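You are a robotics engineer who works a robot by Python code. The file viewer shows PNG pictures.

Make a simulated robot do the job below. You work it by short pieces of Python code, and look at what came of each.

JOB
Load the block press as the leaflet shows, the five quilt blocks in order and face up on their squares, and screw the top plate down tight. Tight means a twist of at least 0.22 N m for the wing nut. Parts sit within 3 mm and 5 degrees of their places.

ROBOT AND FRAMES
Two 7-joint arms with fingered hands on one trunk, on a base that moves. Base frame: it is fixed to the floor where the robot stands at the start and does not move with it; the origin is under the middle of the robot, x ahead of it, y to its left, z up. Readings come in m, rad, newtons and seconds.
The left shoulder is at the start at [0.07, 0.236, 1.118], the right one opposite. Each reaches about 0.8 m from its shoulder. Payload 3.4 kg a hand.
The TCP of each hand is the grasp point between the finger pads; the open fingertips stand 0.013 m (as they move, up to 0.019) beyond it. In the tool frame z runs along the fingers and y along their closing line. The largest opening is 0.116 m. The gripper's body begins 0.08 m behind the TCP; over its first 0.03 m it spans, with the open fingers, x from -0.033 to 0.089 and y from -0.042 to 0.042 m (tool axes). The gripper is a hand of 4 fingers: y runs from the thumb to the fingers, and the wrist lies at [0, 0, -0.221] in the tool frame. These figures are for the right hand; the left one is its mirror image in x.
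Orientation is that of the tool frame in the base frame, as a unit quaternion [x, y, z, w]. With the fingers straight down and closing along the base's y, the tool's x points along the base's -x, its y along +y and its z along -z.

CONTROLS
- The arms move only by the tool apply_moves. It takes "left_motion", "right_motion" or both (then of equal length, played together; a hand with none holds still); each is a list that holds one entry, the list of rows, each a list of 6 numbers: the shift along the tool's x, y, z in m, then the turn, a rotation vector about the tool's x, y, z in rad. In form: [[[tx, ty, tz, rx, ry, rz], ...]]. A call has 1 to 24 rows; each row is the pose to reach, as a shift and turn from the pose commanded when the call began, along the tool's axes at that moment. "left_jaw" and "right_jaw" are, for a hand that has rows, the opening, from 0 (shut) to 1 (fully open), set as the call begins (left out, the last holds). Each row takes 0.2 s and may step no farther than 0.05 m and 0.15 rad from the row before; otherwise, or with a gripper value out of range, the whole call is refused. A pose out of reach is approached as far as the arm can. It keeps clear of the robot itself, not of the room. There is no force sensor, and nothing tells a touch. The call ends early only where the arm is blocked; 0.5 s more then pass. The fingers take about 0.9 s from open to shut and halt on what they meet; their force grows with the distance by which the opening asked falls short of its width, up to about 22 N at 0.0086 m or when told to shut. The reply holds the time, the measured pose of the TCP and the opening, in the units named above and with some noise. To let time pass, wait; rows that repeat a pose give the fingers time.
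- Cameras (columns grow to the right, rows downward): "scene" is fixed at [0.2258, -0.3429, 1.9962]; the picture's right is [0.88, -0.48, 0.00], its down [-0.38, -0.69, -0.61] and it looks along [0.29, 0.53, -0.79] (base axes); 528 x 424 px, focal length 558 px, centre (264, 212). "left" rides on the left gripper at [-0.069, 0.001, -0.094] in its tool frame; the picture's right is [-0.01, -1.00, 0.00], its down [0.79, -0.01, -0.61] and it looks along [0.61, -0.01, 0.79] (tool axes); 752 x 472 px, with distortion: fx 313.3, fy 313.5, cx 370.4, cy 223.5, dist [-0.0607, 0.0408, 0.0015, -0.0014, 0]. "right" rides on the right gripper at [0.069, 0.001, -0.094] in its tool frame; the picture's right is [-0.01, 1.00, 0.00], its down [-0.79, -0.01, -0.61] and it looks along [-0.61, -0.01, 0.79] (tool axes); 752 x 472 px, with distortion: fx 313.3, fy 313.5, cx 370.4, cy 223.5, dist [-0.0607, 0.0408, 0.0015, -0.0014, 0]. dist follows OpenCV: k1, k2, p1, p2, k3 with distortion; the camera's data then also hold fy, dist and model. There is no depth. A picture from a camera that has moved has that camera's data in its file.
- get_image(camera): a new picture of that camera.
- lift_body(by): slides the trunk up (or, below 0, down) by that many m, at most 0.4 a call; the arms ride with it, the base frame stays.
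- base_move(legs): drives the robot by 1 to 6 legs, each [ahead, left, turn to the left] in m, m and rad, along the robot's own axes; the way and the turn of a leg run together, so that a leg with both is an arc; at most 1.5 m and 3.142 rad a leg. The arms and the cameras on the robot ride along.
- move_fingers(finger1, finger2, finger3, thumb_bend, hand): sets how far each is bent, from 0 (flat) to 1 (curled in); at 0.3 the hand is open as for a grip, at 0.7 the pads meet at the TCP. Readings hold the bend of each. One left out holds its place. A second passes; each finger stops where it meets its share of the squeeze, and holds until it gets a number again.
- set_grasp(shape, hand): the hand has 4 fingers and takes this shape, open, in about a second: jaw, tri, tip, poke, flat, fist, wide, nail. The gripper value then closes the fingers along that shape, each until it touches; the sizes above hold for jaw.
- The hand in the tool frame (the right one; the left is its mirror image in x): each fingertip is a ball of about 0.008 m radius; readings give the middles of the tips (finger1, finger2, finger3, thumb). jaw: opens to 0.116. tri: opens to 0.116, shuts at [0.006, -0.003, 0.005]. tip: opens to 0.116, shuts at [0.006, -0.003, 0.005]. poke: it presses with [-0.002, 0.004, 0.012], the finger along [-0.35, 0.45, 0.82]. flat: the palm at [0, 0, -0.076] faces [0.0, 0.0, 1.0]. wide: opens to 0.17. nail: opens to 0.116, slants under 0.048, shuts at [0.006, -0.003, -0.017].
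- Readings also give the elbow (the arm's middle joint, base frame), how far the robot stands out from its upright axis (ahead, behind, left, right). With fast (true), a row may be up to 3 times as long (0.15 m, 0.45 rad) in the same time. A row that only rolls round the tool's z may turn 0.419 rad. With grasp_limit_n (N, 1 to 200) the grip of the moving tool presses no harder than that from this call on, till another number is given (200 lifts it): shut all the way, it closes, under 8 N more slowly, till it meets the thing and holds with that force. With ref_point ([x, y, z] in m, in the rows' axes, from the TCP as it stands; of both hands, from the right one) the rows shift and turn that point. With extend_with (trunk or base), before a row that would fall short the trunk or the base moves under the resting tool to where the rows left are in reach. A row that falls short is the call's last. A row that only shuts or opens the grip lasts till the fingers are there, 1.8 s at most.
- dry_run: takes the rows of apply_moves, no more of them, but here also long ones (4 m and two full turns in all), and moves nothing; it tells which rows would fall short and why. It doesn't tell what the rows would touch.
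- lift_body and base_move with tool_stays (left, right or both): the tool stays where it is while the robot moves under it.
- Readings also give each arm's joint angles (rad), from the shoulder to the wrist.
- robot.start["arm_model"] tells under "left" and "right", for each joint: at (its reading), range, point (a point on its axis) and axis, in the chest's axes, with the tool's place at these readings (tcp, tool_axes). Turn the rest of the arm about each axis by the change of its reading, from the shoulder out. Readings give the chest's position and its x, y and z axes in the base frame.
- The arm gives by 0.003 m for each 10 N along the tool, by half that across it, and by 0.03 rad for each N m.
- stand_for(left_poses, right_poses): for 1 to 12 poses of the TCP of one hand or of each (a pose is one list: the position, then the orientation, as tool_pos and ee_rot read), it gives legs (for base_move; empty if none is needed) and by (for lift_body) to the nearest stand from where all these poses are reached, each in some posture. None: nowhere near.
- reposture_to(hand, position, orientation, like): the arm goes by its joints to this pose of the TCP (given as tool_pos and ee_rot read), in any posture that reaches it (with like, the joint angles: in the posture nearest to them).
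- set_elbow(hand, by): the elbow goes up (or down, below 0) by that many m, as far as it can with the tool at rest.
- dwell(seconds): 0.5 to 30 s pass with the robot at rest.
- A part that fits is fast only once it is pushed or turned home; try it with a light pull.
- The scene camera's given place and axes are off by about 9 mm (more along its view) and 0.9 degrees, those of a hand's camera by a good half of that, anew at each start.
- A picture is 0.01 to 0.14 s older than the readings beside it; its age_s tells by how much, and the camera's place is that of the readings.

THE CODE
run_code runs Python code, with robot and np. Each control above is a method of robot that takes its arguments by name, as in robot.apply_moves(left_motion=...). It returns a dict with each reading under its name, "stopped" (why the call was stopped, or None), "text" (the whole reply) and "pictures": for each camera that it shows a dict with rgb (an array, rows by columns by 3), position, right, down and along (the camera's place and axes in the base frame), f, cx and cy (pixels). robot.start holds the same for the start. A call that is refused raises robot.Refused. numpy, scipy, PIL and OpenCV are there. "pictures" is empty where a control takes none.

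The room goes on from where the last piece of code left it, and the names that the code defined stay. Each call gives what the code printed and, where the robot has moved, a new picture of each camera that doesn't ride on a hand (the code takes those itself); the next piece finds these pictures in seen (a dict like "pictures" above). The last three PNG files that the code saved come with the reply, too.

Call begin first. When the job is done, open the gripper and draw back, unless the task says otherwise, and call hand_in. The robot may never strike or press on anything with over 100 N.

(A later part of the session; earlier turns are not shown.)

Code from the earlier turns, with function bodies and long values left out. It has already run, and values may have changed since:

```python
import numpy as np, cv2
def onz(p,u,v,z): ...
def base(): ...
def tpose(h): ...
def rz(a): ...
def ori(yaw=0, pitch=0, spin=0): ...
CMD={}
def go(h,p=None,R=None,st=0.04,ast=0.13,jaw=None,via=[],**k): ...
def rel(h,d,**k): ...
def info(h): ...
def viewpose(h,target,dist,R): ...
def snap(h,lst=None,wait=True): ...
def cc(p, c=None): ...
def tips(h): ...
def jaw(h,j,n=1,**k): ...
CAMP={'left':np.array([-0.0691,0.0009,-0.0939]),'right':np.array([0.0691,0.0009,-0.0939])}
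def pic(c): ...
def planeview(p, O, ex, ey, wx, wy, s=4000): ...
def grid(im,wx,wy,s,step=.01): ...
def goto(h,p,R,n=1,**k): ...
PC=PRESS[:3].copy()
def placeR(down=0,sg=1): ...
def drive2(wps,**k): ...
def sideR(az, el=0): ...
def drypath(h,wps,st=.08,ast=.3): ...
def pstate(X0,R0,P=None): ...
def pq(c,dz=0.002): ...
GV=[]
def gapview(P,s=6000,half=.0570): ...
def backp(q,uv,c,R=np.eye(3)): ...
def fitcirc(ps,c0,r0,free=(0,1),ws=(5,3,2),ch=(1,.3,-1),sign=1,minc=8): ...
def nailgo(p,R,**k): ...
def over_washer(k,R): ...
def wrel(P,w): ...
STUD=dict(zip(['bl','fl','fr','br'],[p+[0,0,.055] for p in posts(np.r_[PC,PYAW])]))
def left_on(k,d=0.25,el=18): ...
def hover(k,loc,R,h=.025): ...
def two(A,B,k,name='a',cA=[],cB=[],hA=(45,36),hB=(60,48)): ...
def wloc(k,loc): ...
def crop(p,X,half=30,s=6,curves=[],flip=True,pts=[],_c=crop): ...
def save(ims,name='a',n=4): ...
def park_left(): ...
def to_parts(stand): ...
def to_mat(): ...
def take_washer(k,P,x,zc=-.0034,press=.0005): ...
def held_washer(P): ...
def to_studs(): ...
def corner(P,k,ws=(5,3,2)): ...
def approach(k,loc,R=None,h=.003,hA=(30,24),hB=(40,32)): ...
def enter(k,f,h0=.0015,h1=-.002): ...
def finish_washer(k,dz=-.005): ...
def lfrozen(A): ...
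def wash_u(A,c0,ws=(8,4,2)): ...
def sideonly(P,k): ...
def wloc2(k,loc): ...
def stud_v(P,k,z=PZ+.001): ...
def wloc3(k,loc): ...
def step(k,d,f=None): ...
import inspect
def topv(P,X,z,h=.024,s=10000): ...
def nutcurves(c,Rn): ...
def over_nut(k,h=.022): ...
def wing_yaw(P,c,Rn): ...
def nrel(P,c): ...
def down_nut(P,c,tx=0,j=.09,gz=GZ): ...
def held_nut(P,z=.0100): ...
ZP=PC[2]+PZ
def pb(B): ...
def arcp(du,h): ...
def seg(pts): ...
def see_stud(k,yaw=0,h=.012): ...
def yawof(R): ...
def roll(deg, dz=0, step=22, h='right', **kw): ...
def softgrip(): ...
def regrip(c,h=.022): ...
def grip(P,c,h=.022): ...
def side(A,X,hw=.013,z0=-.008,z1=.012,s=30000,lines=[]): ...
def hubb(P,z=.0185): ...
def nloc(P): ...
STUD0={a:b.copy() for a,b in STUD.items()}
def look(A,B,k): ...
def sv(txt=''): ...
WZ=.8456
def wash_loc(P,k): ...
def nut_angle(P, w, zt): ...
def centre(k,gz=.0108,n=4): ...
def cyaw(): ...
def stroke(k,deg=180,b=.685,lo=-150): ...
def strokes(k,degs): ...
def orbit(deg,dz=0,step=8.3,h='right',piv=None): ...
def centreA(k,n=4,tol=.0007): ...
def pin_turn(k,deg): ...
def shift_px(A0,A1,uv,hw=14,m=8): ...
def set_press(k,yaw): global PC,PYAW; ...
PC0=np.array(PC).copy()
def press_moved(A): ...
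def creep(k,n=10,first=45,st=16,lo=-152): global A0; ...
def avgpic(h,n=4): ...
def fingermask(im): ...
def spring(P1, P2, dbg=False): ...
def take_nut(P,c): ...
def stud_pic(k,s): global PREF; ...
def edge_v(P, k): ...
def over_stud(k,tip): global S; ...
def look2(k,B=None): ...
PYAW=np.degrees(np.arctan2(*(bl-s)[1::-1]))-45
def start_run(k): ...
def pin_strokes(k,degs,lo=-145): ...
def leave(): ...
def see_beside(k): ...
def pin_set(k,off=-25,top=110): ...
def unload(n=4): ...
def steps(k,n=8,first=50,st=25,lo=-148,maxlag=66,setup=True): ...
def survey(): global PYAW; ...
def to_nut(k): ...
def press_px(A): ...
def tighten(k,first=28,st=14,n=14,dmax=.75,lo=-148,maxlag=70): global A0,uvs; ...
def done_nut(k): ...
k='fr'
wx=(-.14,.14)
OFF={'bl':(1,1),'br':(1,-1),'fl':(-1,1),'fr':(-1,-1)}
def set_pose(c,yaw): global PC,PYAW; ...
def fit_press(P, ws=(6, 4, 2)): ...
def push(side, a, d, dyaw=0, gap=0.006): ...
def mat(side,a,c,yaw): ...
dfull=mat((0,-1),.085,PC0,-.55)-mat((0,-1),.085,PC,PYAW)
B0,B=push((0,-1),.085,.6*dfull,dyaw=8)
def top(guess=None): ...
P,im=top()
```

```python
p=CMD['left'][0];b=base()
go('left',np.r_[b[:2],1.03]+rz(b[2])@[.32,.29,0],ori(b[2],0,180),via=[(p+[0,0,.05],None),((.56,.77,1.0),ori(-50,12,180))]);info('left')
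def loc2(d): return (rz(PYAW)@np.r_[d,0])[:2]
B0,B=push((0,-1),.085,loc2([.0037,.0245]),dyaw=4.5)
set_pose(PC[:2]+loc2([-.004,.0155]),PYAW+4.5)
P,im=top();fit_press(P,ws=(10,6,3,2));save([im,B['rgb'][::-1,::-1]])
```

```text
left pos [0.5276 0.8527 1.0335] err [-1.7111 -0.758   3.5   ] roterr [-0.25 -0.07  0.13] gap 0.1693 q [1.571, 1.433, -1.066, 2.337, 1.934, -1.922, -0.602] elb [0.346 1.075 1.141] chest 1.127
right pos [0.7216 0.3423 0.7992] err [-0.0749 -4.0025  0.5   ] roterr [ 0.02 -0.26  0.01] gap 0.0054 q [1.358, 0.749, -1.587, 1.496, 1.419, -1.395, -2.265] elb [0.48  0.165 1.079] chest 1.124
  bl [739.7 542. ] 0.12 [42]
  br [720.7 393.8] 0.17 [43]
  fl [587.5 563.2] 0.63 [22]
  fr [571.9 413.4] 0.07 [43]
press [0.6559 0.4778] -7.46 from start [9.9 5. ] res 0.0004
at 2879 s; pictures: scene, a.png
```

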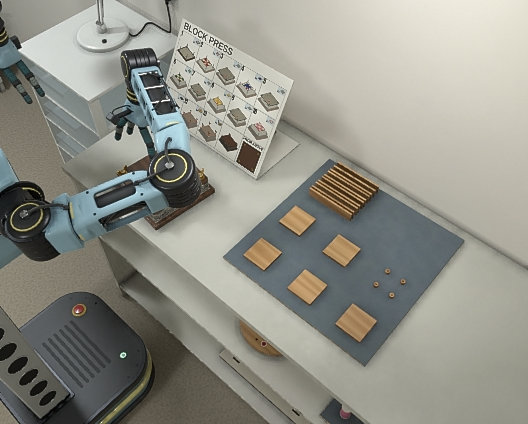

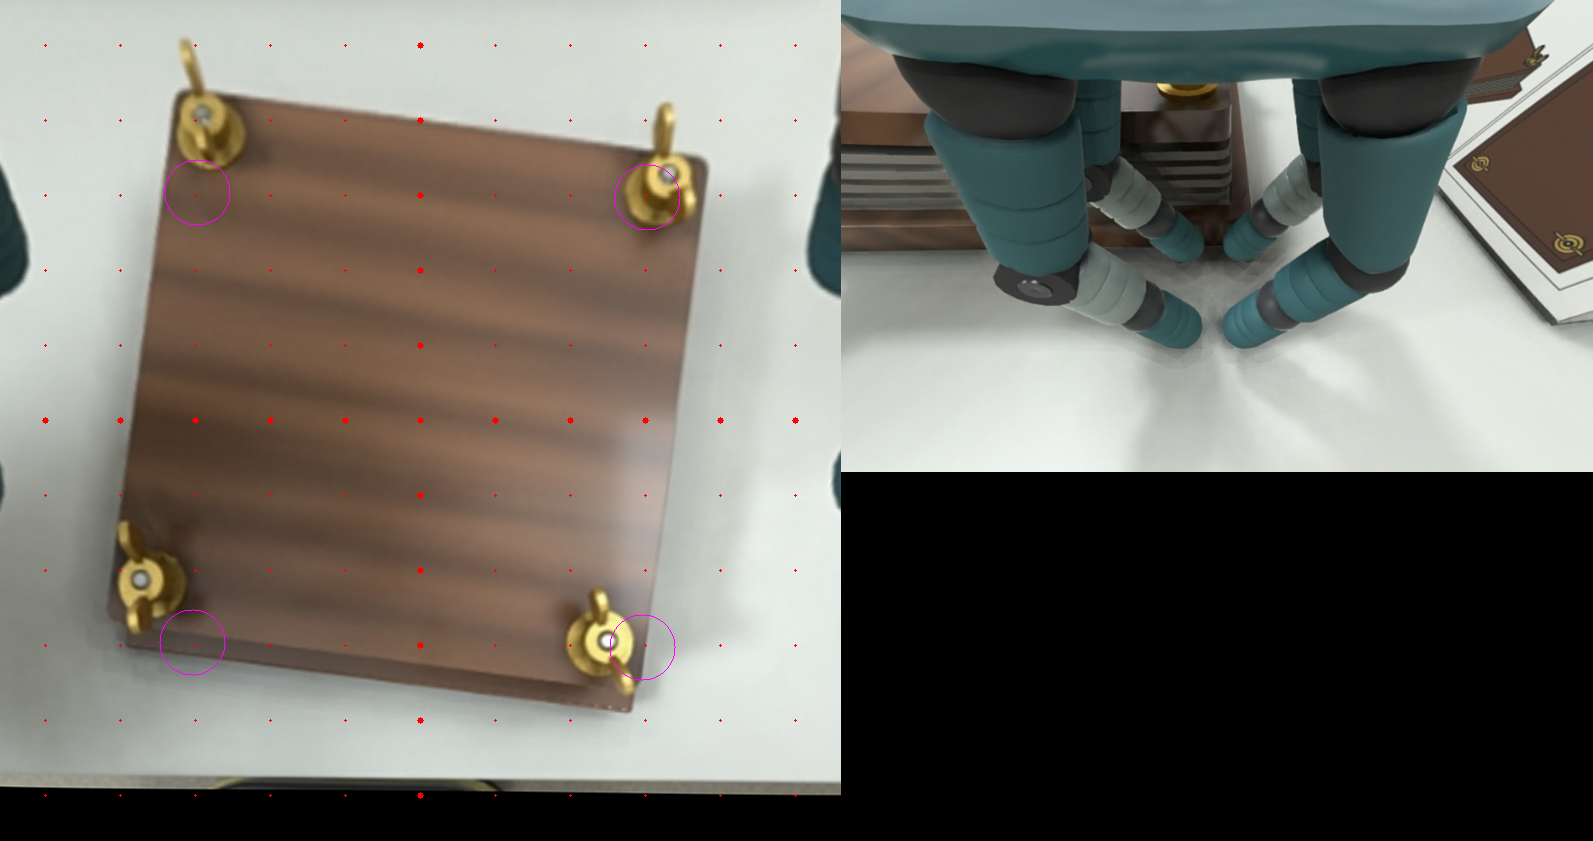

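```python
def push(side,a,d,dyaw=0,gap=.006,half=.1,z=.794,useA=False):
    n=rz(PYAW)@np.r_[side,0];t=np.cross([0,0,1],n);X=np.r_[PC[:2],z]+half*n+a*t;m=n if useA else -n;y=np.degrees(np.arctan2(m[1],m[0]));R=ori(y);tip=np.array([.027 if useA else -.027,0,.0047])
    p=X+gap*n-R@tip;q=CMD['right'][0];y0=cyaw()
    go('right',(p[0],p[1],.93),R,via=[((q[0],q[1],max(q[2],.93)),None),(((p[0]+q[0])/2,(p[1]+q[1])/2,max(q[2],.93)),ori((y+y0)/2))],st=.03);jaw('right',.06)
    goto('right',p+.006*n+[0,0,.01],R,st=.015);go('right',p,R,st=.005);B0=snap('right')
    R2=ori(y+dyaw);go('right',X+np.r_[d,0]-R2@tip,R2,via=[(X-R@tip,R)],st=.003,ast=.03);B=snap('right');info('right')
    n2=rz(dyaw)@n;rel('right',.012*n2,st=.005);rel('right',(0,0,.10),st=.02);return B0,B
B0,B=push((1,0),.072,loc2([-.0175,.006]),dyaw=3.7,half=.09,z=.837,useA=True)
set_pose(PC[:2]+loc2([-.010,0]),PYAW+3.7)
P,im=top();fit_press(P,ws=(10,6,3,2));save([im,B['rgb'][::-1,::-1]])
```

```text
right pos [0.7663 0.5442 0.8436] err [1.5165 0.2804 1.9   ] roterr [ 0.09 -0.14 -0.02] gap 0.0058 q [1.506, 0.08, -1.676, 0.951, 1.581, -1.438, -0.654] elb [0.541 0.337 1.104] chest 1.125
  bl [724.3 549.6] 0.21 [45]
  br [715.9 400.3] 0.12 [40]
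  fl [574.6 558. ] 0.09 [40]
  fr [566.  408.8] 0.04 [41]
press [0.6452 0.4793] -3.19 from start [-0.8  6.5] res 0.0004
at 2899 s; pictures: scene, a.png
```

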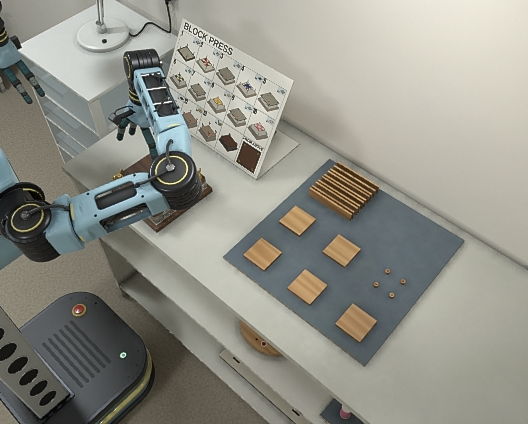

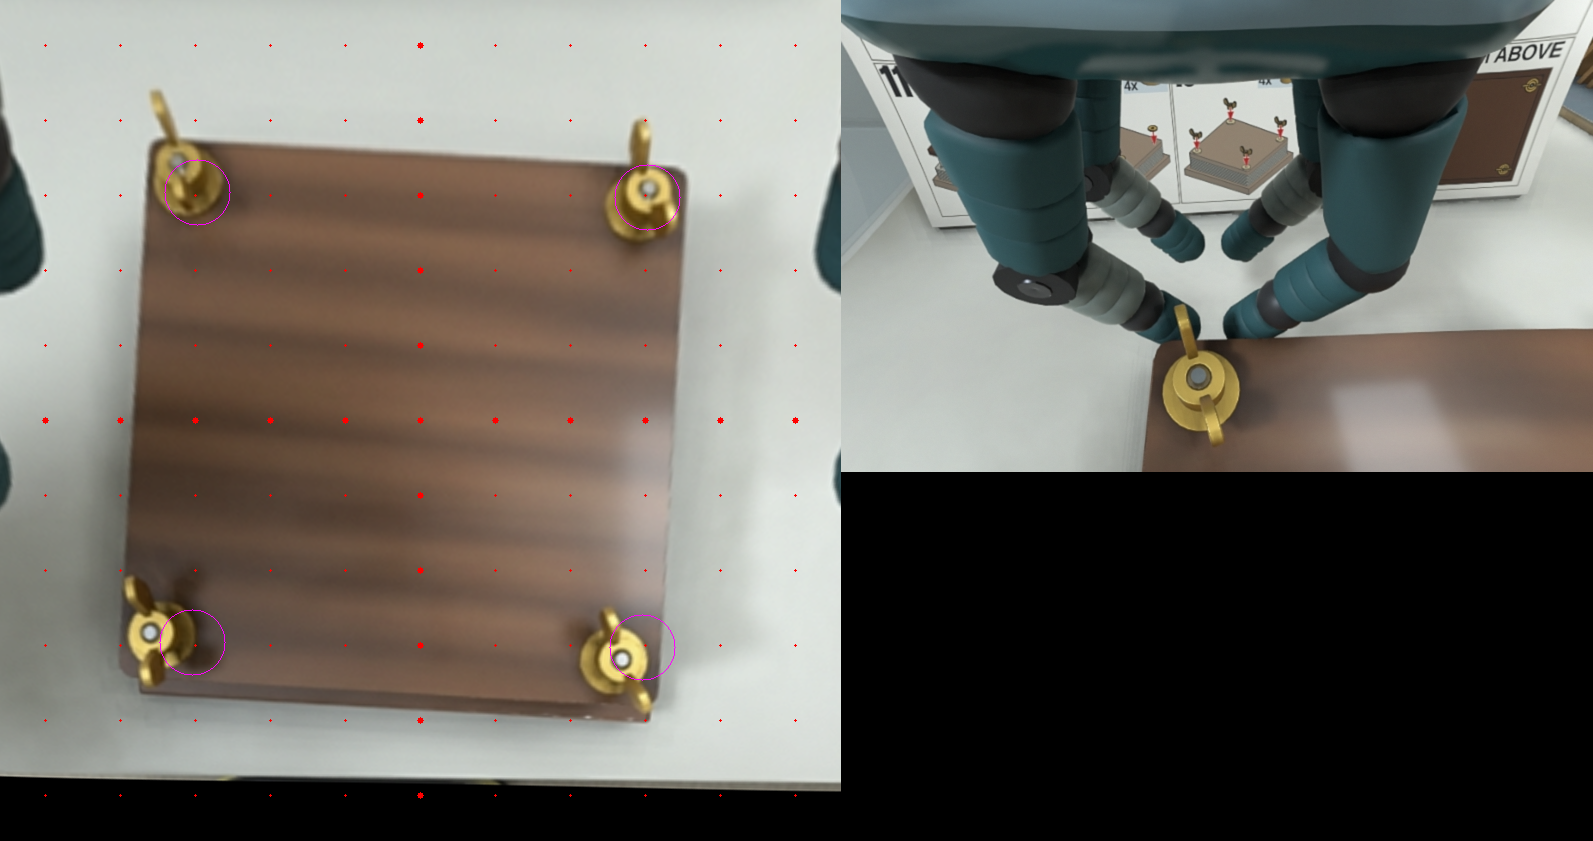

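```python
B0,B=push((0,1),.072,loc2([-.003,-.0112]),dyaw=2.6,half=.09,z=.837,useA=True)
set_pose(PC[:2]+loc2([0,-.0065]),PYAW+2.6)
P,im=top();fit_press(P,ws=(10,6,3,2));save([im,B['rgb'][::-1,::-1]])
```

```text
right pos [0.5755 0.5918 0.8402] err [ 0.5826  2.7036 -1.5   ] roterr [ 0.38  0.26 -0.29] gap 0.0077 q [1.468, 0.257, -1.653, 1.812, 1.45, -1.482, -1.587] elb [0.538 0.286 1.089] chest 1.121
  bl [722.4 547.9] 0.23 [45]
  br [719.8 398. ] 0.12 [39]
  fl [569.  550.7] 0.63 [22]
  fr [569.3 401. ] 0.03 [41]
press [0.646  0.4745] -1.13 from start [0.  1.7] res 0.0002
at 2919 s; pictures: scene, a.png
```

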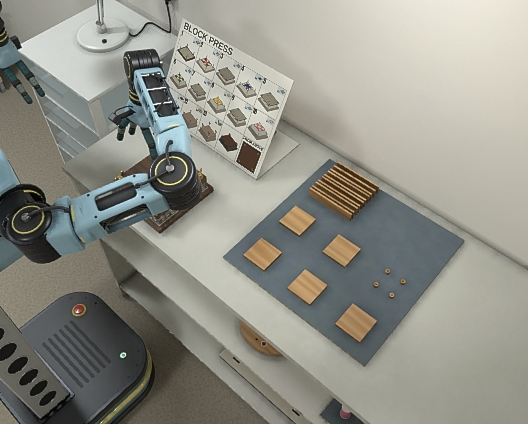

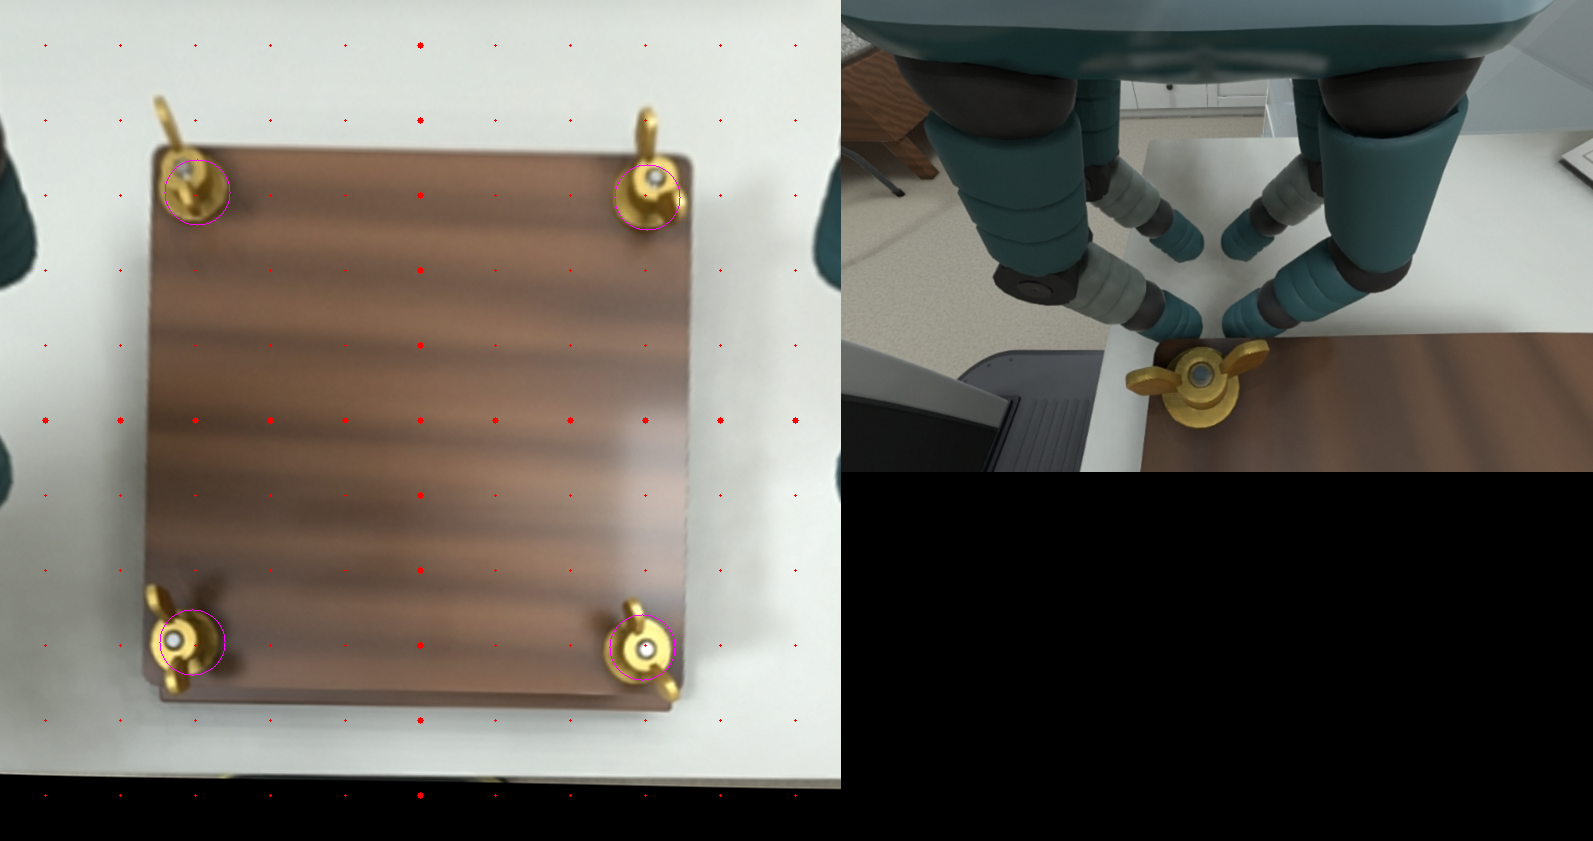

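```python
import linecache
fn=gapview.__code__.co_filename;print(fn);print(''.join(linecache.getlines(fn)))
n=int(''.join(ch for ch in fn if ch.isdigit()))
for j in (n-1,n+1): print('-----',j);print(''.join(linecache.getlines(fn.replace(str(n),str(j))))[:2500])
for p in GV: print(p['position'],p['along'],p['tool'][0])
print(base())
```

```text
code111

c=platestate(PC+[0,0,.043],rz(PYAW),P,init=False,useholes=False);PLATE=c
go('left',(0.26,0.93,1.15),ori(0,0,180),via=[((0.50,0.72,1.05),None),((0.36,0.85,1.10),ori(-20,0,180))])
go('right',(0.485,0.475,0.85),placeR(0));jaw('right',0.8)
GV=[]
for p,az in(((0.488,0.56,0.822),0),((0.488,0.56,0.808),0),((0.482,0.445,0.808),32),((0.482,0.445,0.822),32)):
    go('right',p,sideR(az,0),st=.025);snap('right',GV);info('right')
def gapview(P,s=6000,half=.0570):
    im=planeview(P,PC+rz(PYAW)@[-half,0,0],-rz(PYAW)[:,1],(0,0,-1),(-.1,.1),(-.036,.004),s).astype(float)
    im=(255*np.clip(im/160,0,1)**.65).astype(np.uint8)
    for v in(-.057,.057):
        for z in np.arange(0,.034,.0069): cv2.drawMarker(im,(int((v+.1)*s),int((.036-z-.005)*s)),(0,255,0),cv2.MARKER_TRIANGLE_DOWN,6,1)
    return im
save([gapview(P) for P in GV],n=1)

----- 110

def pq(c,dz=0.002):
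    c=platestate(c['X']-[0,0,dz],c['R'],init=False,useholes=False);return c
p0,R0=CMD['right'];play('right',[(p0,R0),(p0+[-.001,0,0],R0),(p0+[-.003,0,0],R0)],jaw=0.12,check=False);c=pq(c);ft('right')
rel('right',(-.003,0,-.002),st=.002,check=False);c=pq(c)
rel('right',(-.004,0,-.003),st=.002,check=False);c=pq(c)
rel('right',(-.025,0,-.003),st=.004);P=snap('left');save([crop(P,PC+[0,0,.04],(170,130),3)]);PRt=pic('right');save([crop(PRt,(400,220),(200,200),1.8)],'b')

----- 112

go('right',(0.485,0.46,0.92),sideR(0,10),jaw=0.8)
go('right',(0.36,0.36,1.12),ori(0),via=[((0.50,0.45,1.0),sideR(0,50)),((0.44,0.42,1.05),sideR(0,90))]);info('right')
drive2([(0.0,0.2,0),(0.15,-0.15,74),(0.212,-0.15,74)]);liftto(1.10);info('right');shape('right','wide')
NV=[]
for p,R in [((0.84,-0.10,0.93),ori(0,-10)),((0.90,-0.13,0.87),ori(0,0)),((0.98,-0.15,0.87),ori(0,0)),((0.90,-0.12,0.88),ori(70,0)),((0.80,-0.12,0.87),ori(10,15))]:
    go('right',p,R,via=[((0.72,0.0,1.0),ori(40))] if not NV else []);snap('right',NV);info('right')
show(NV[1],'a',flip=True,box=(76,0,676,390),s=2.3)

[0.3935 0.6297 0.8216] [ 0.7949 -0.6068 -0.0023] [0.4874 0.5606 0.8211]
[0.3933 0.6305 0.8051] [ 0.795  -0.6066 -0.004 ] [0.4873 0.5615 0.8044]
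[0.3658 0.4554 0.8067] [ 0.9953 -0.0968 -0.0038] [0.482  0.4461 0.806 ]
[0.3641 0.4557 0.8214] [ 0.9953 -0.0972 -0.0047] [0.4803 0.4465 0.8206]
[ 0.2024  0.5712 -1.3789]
at 2919 s; pictures: none, as the robot has not moved
```

```python
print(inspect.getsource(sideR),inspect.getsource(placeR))
b=base();go('right',np.r_[b[:2],0.99]+rz(b[2])@[.40,-.26,0],ori(b[2]),st=.03)
p,R=viewpose('left',np.array([PC[0],PC[1]+.057,.826]),.27,ori(-90,52.3,180));print(p)
go('left',p+[0,0,.05],R,via=[((.57,.77,1.0),ori(-50,15,180))],st=.03);goto('left',p,R,st=.01);GL=avgpic('left',6);info('left');print(GL['position'],(tpose('left')[0]+tips('left')@tpose('left')[1].T)[:,2])
def gapviewL(P,s=8000,half=.0570):
    im=planeview(P,PC+rz(PYAW)@[0,half,0],-rz(PYAW)[:,0],(0,0,-1),(-.1,.1),(-.036,.004),s).astype(float)
    im=(255*np.clip(im/160,0,1)**.6).astype(np.uint8)
    for v in(-.057,.057):
        for z in np.arange(0,.034,.0069): cv2.drawMarker(im,(int((v+.1)*s),int((.036-z-.005)*s)),(0,255,0),cv2.MARKER_TRIANGLE_DOWN,6,1)
    return im
save([gapviewL(GL),cv2.resize(GL['rgb'][::-1,::-1][100:400],None,fx=2,fy=2)],n=1)
```

```text
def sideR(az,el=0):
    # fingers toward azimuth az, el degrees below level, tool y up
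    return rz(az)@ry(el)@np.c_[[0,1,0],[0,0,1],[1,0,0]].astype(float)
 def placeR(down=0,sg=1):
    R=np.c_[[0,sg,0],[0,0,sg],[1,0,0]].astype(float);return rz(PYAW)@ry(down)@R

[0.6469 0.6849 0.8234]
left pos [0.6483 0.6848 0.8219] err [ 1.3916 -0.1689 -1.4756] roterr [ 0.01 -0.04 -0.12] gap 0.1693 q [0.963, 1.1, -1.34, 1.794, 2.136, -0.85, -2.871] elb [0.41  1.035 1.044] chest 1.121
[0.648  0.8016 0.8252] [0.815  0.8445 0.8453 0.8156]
at 2931 s; pictures: scene, a.png
```

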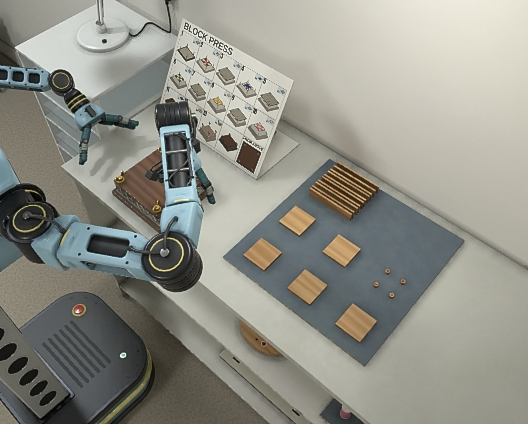

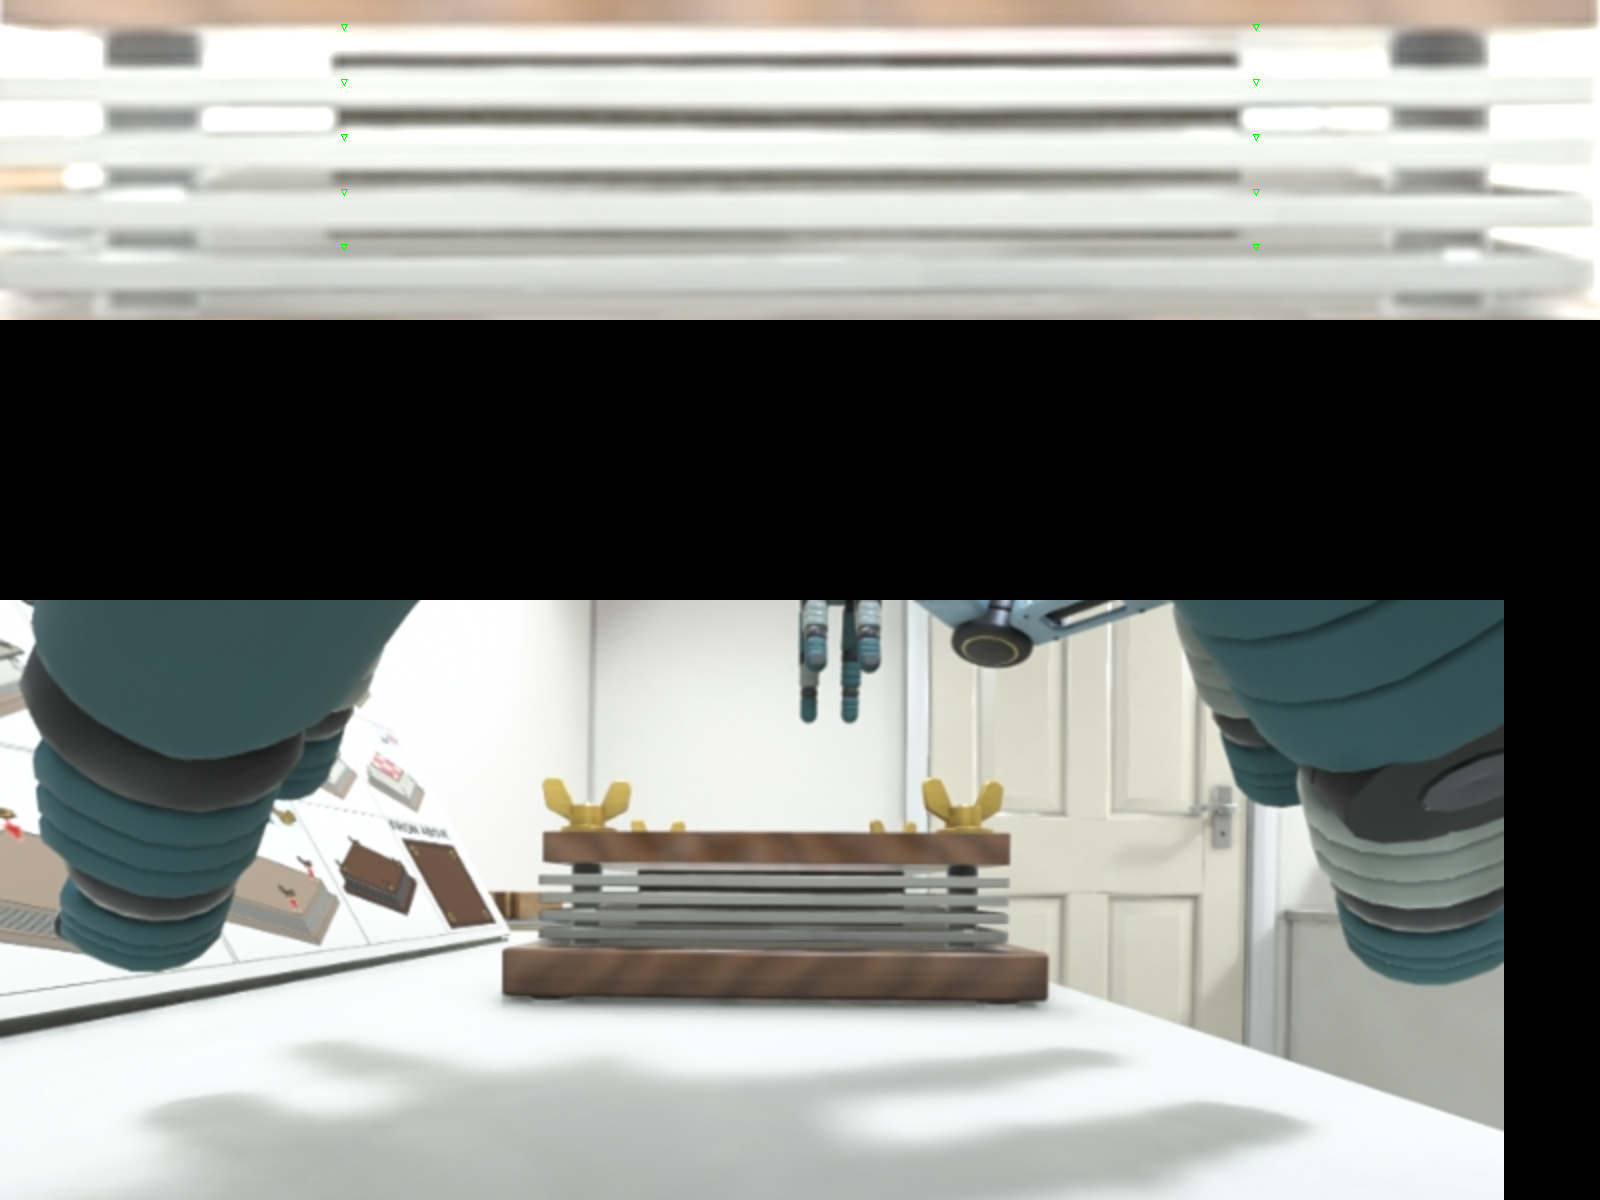

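```python
rel('left',(0,.004,-.012),st=.006);GL2=avgpic('left',6);print(GL2['position'])
p=CMD['left'][0];b=base()
go('left',np.r_[b[:2],1.03]+rz(b[2])@[.32,.29,0],ori(b[2],0,180),via=[(p+[0,0,.10],None),((.57,.77,1.0),ori(-50,15,180))],st=.03)
go('right',np.r_[b[:2],1.03]+rz(b[2])@[.36,-.26,0],ori(b[2]),st=.03)
drive2([(0.0,0.57,0),(0.0,0.30,0)])
pF,RF=viewpose('left',np.array([PC[0]-.057,PC[1],.820]),.23,ori(0,52.3,180));print(pF)
print(drypath('left',[((.42,.52,1.0),ori(0,25,180)),(pF+[0,0,.06],RF),(pF,RF),(pF-[0,0,.012],RF)]))
def gv2(P,lam,s=8000,half=.057):
    n=rz(PYAW)@np.array(lam,float);ex=np.cross([0,0,1],n)
    im=planeview(P,PC+half*n,ex,(0,0,-1),(-.1,.1),(-.036,.004),s).astype(np.uint8).copy()
    for v in(-.057,.057): cv2.line(im,(int((v+.1)*s),0),(int((v+.1)*s),15),(0,255,0),1)
    return im
save([gv2(GL,(0,1,0)),gv2(GL2,(0,1,0))],n=1)
```

```text
[0.648  0.8056 0.8133]
base [0.003 0.305 0.512]
[0.4756 0.4754 0.8174]
every row is in reach (6)
at 2944 s; pictures: scene, a.png
```

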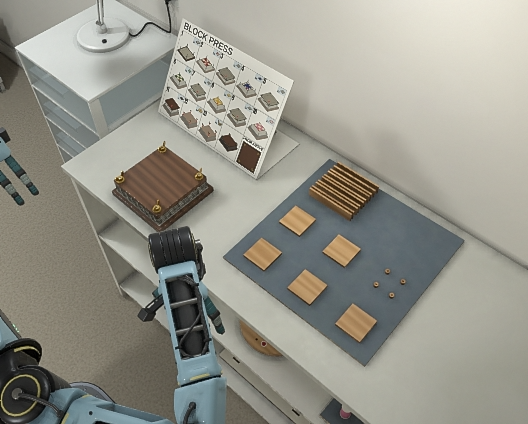

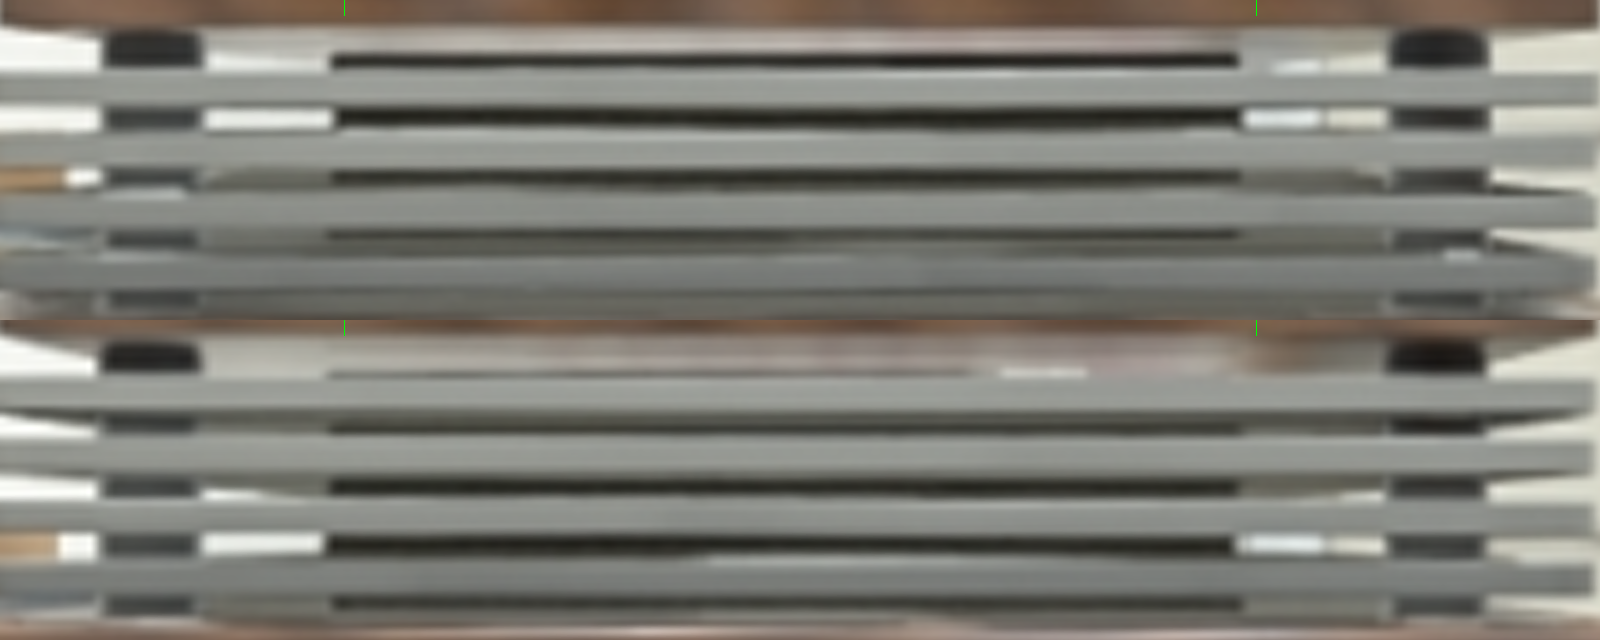

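```python
go('left',pF+[0,0,.06],RF,via=[((.42,.52,1.0),ori(0,25,180))],st=.03);goto('left',pF+[0,0,.006],RF,st=.012);GF=avgpic('left',6);print(GF['position']);info('left')
rel('left',(0,0,-.015),st=.006);GF2=avgpic('left',6);print(GF2['position'])
save([gv2(GF,(-1,0,0)),gv2(GF2,(-1,0,0)),cv2.resize(GF['rgb'][::-1,::-1][150:330],None,fx=2,fy=2)],n=1)
```

```text
[0.3602 0.475  0.8261]
left pos [0.4773 0.4755 0.8236] err [1.7632 0.1371 0.2428] roterr [-0.04  0.11 -0.  ] gap 0.1693 q [1.002, 1.018, -1.635, 2.304, 0.035, -1.278, 0.021] elb [0.212 0.757 1.035] chest 1.126
[0.359  0.4744 0.8098]
at 2956 s; pictures: scene, a.png
```

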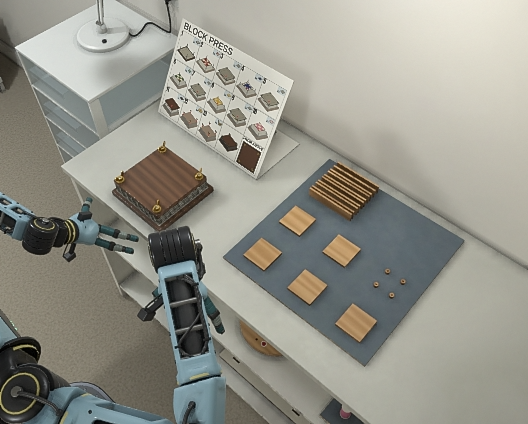

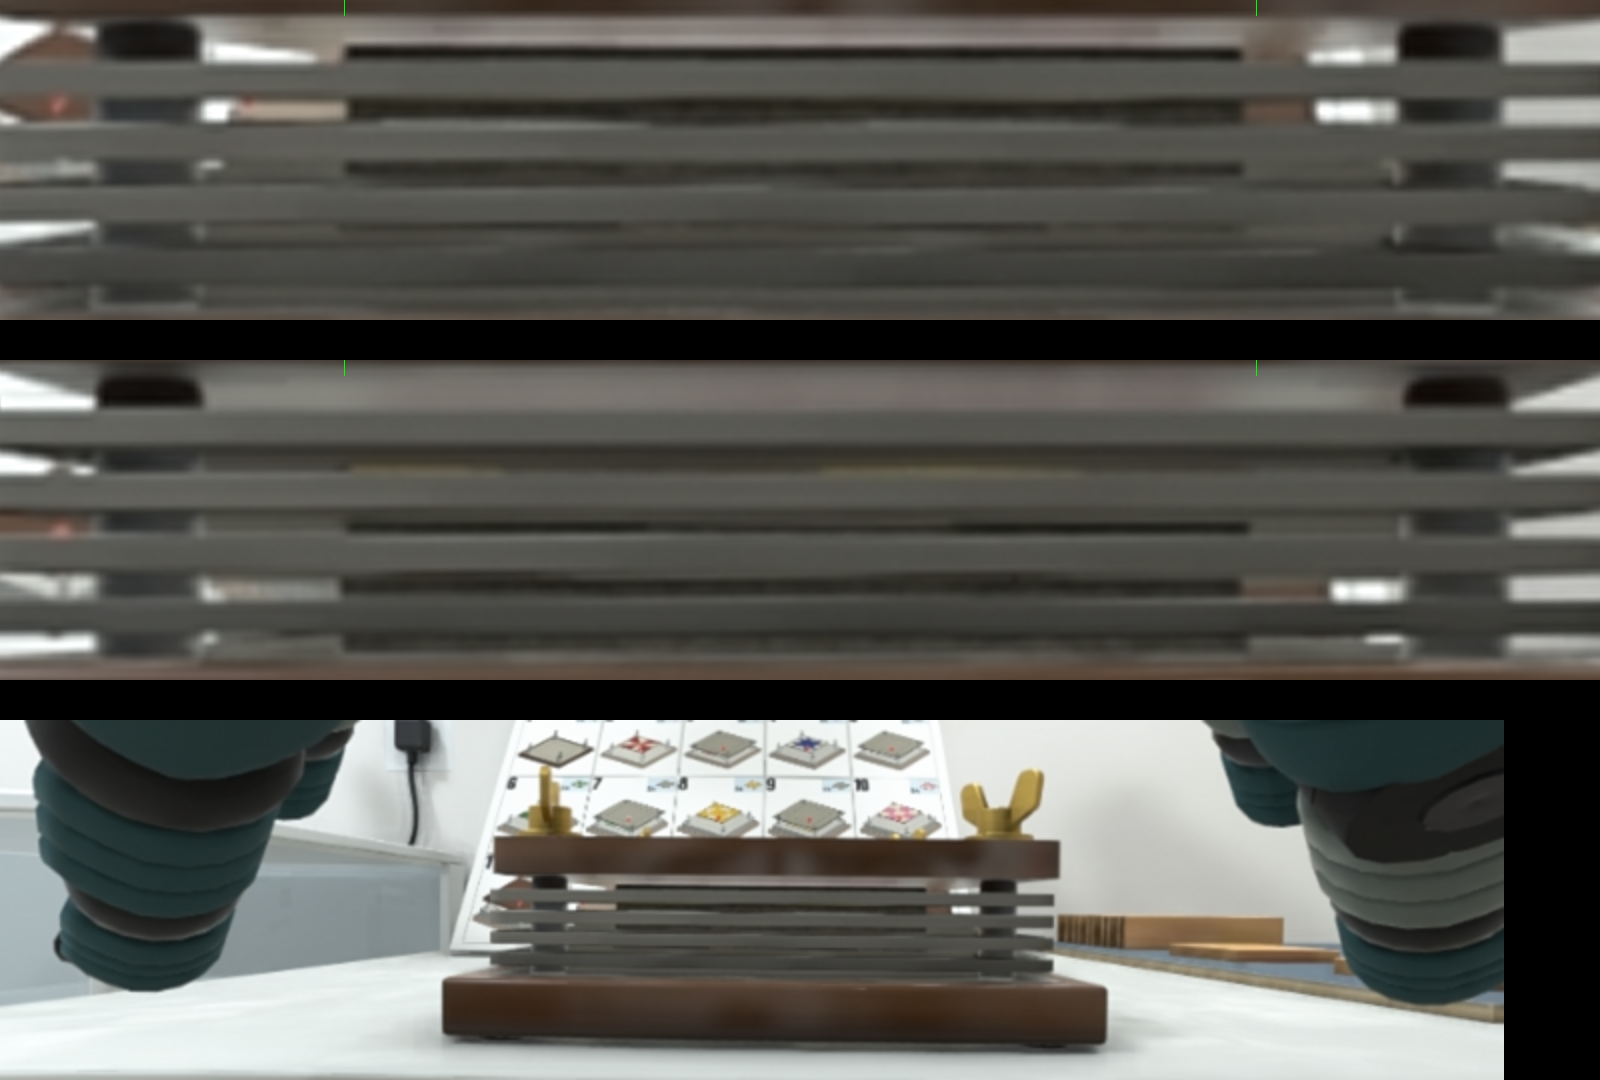

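```python
GX=[]
p0=CMD['left'][0].copy()
for dv,dz in((.072,0.001),(.072,.014),(-.062,.014),(-.062,.001)):
    goto('left',p0+[-.004,dv,dz],RF,st=.02);GX.append(avgpic('left',6));print(GX[-1]['position'])
def gv3(P,s=7600):
    n=rz(PYAW)@np.array([-1.,0,0]);ex=np.cross([0,0,1],n);O=PC+.057*n
    im=planeview(P,O,ex,(0,0,-1),(-.125,.125),(-.036,.004),s).astype(float);im=(255*np.clip(im/170,0,1)**.8).astype(np.uint8).copy();c=cc(P)['position']
    def px(X): X=PC+rz(PYAW)@np.array(X);t=((O-c)@n)/((X-c)@n);return int(round((((c+t*(X-c))-O)@ex+.125)*s))
    for a in(1,-1):
        for b in(1,-1):
            x=px([a*.0563,b*.0563,0]);cv2.line(im,(x,0),(x,18),(0,255,0) if a<0 else (0,255,255),1)
            x=px([a*.075,b*.075,0]);cv2.line(im,(x,0),(x,18),(255,0,0) if a<0 else (255,0,255),1)
    return im
save([gv3(p) for p in GX],n=1)
```

```text
[0.3562 0.5451 0.8119]
[0.3559 0.5446 0.8251]
[0.3553 0.4137 0.8249]
[0.3555 0.4119 0.8122]
at 2975 s; pictures: scene, a.png
```

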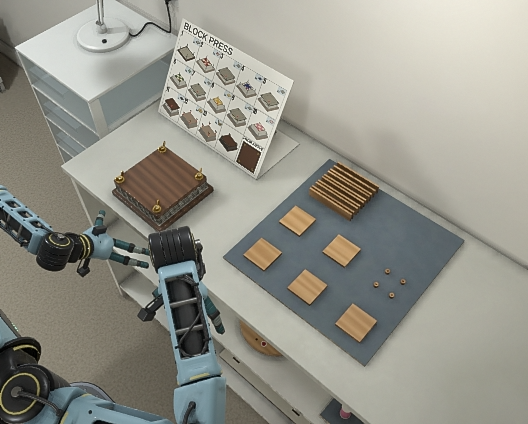

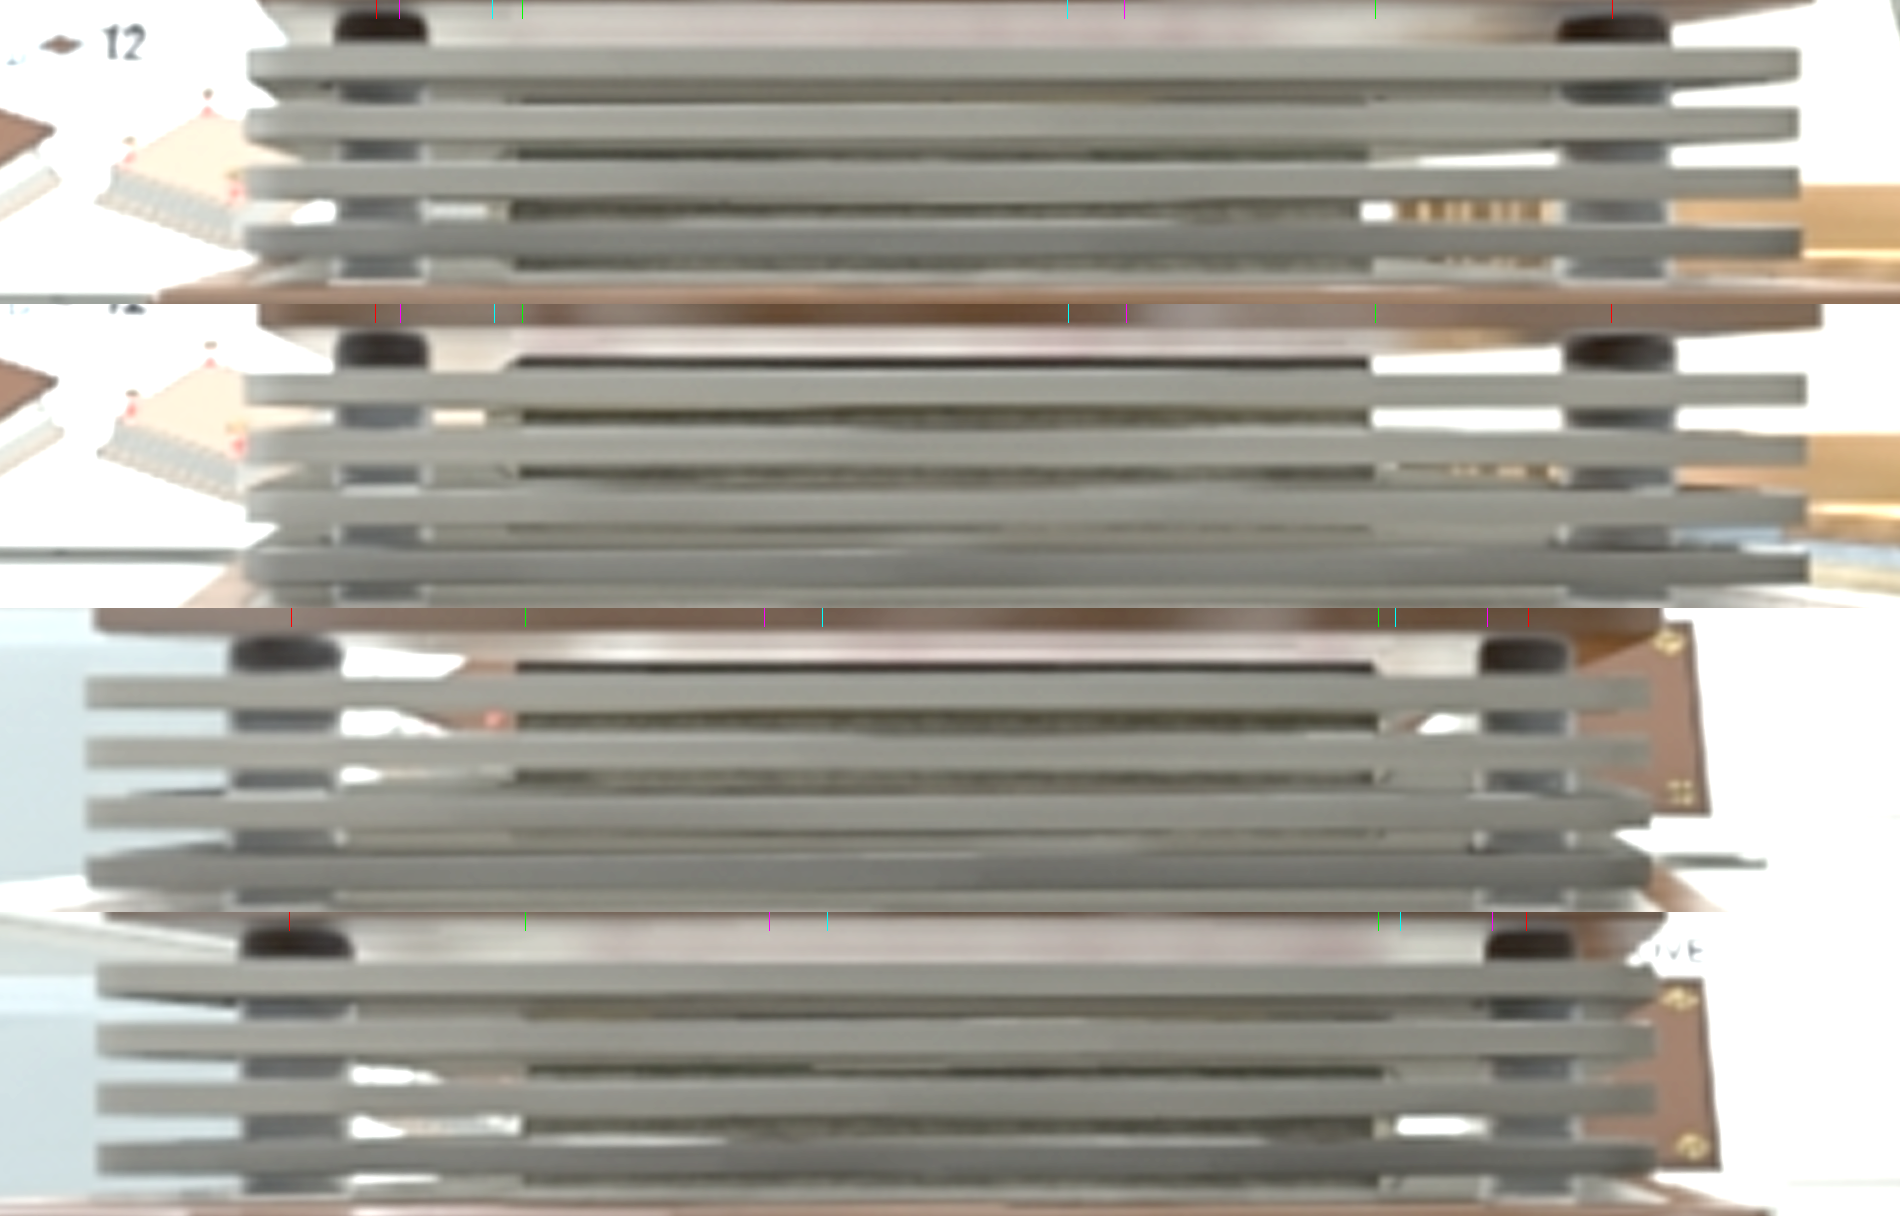

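```python
p=CMD['left'][0];b=base()
go('left',np.r_[b[:2],1.03]+rz(b[2])@[.32,.29,0],ori(b[2],0,180),via=[(p+[-.02,0,.08],None),((.40,.54,1.0),ori(0,25,180))],st=.03)
drive2([(0.15,0.40,0)])
Sc=pic('scene')
for nm,uv,z in(('mat',(224,257),.787),('mat',(330,160),.787),('pad',(244,255),.797),('pad',(260,238),.797),('pad',(279,221),.797),('pad',(296,205),.797),('press base',(163,228),.80),('press base',(214,187),.80)): print(nm,onz(Sc,*uv,z).round(3))
pR,RR=viewpose('right',np.array([PC[0]-.005,PC[1]-.057,.827]),.20,ori(90,52.3));print(pR,pR+RR@CAMP['right'])
print(drypath('right',[((.62,.25,.98),ori(50,20)),(pR+[0,0,.08],RR),(pR,RR)]))
```

```text
left hand would fall short: row 5, 6, 7, 8, 9, 10, 11, 12, 13 (row 5: joint 4 at its end (1 is at the shoulder); short by 0.017 m and 0.035 rad; another posture of the arm reaches the last pose; with extend_with the robot looks for a place from which the rows are in reach)
left fingertips at the last pose, as now bent (base frame): [[0.112, 0.578, 1.042], [0.148, 0.591, 1.042], [0.082, 0.767, 1.042], [0.046, 0.754, 1.043]]
Traceback (most recent call last):
  File "code244", line 2, in <module>
    go('left',np.r_[b[:2],1.03]+rz(b[2])@[.32,.29,0],ori(b[2],0,180),via=[(p+[-.02,0,.08],None),((.40,.54,1.0),ori(0,25,180))],st=.03)
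    ~~^^^^^^^^^^^^^^^^^^^^^^^^^^^^^^^^^^^^^^^^^^^^^^^^^^^^^^^^^^^^^^^^^^^^^^^^^^^^^^^^^^^^^^^^^^^^^^^^^^^^^^^^^^^^^^^^^^^^^^^^^^^^^^^^
  File "code6", line 42, in go
    return play(h,ps,jaw,**k)
  File "code11", line 8, in play
    if 'every row is in reach' not in t: print(t); raise RuntimeError('dry run refuses')
                                                   ^^^^^^^^^^^^^^^^^^^^^^^^^^^^^^^^^^^^^
RuntimeError: dry run refuses
at 2975 s; pictures: scene
```

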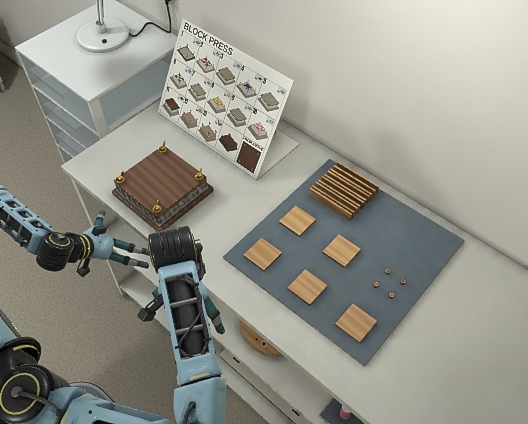

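```python
p=CMD['left'][0];b=base()
go('left',np.r_[b[:2],1.03]+rz(b[2])@[.36,.29,0],ori(b[2],0,180),via=[((.475,.50,.88),None),((.47,.55,1.0),ori(0,20,180))],st=.03)
drive2([(0.15,0.40,0)])
Sc=pic('scene')
for nm,uv,z in(('mat',(224,257),.787),('mat',(330,160),.787),('pad',(244,255),.797),('pad',(260,238),.797),('pad',(279,221),.797),('pad',(296,205),.797),('press base',(163,228),.80),('press base',(214,187),.80)): print(nm,onz(Sc,*uv,z).round(3))
pR,RR=viewpose('right',np.array([PC[0]-.005,PC[1]-.057,.827]),.20,ori(90,52.3));print(pR,pR+RR@CAMP['right'])
print(drypath('right',[((.62,.25,.98),ori(50,20)),(pR+[0,0,.08],RR),(pR,RR)]))
```

```text
base [0.149 0.397 0.397]
mat [0.618 0.194 0.787]
mat [1.069 0.193 0.787]
pad [0.651 0.154 0.797]
pad [0.718 0.158 0.797]
pad [0.793 0.157 0.797]
pad [0.866 0.157 0.797]
press base [0.572 0.372 0.8  ]
press base [0.762 0.369 0.8  ]
[0.6419 0.334  0.8243] [0.641  0.2175 0.8271]
every row is in reach (8)
at 2980 s; pictures: scene
```

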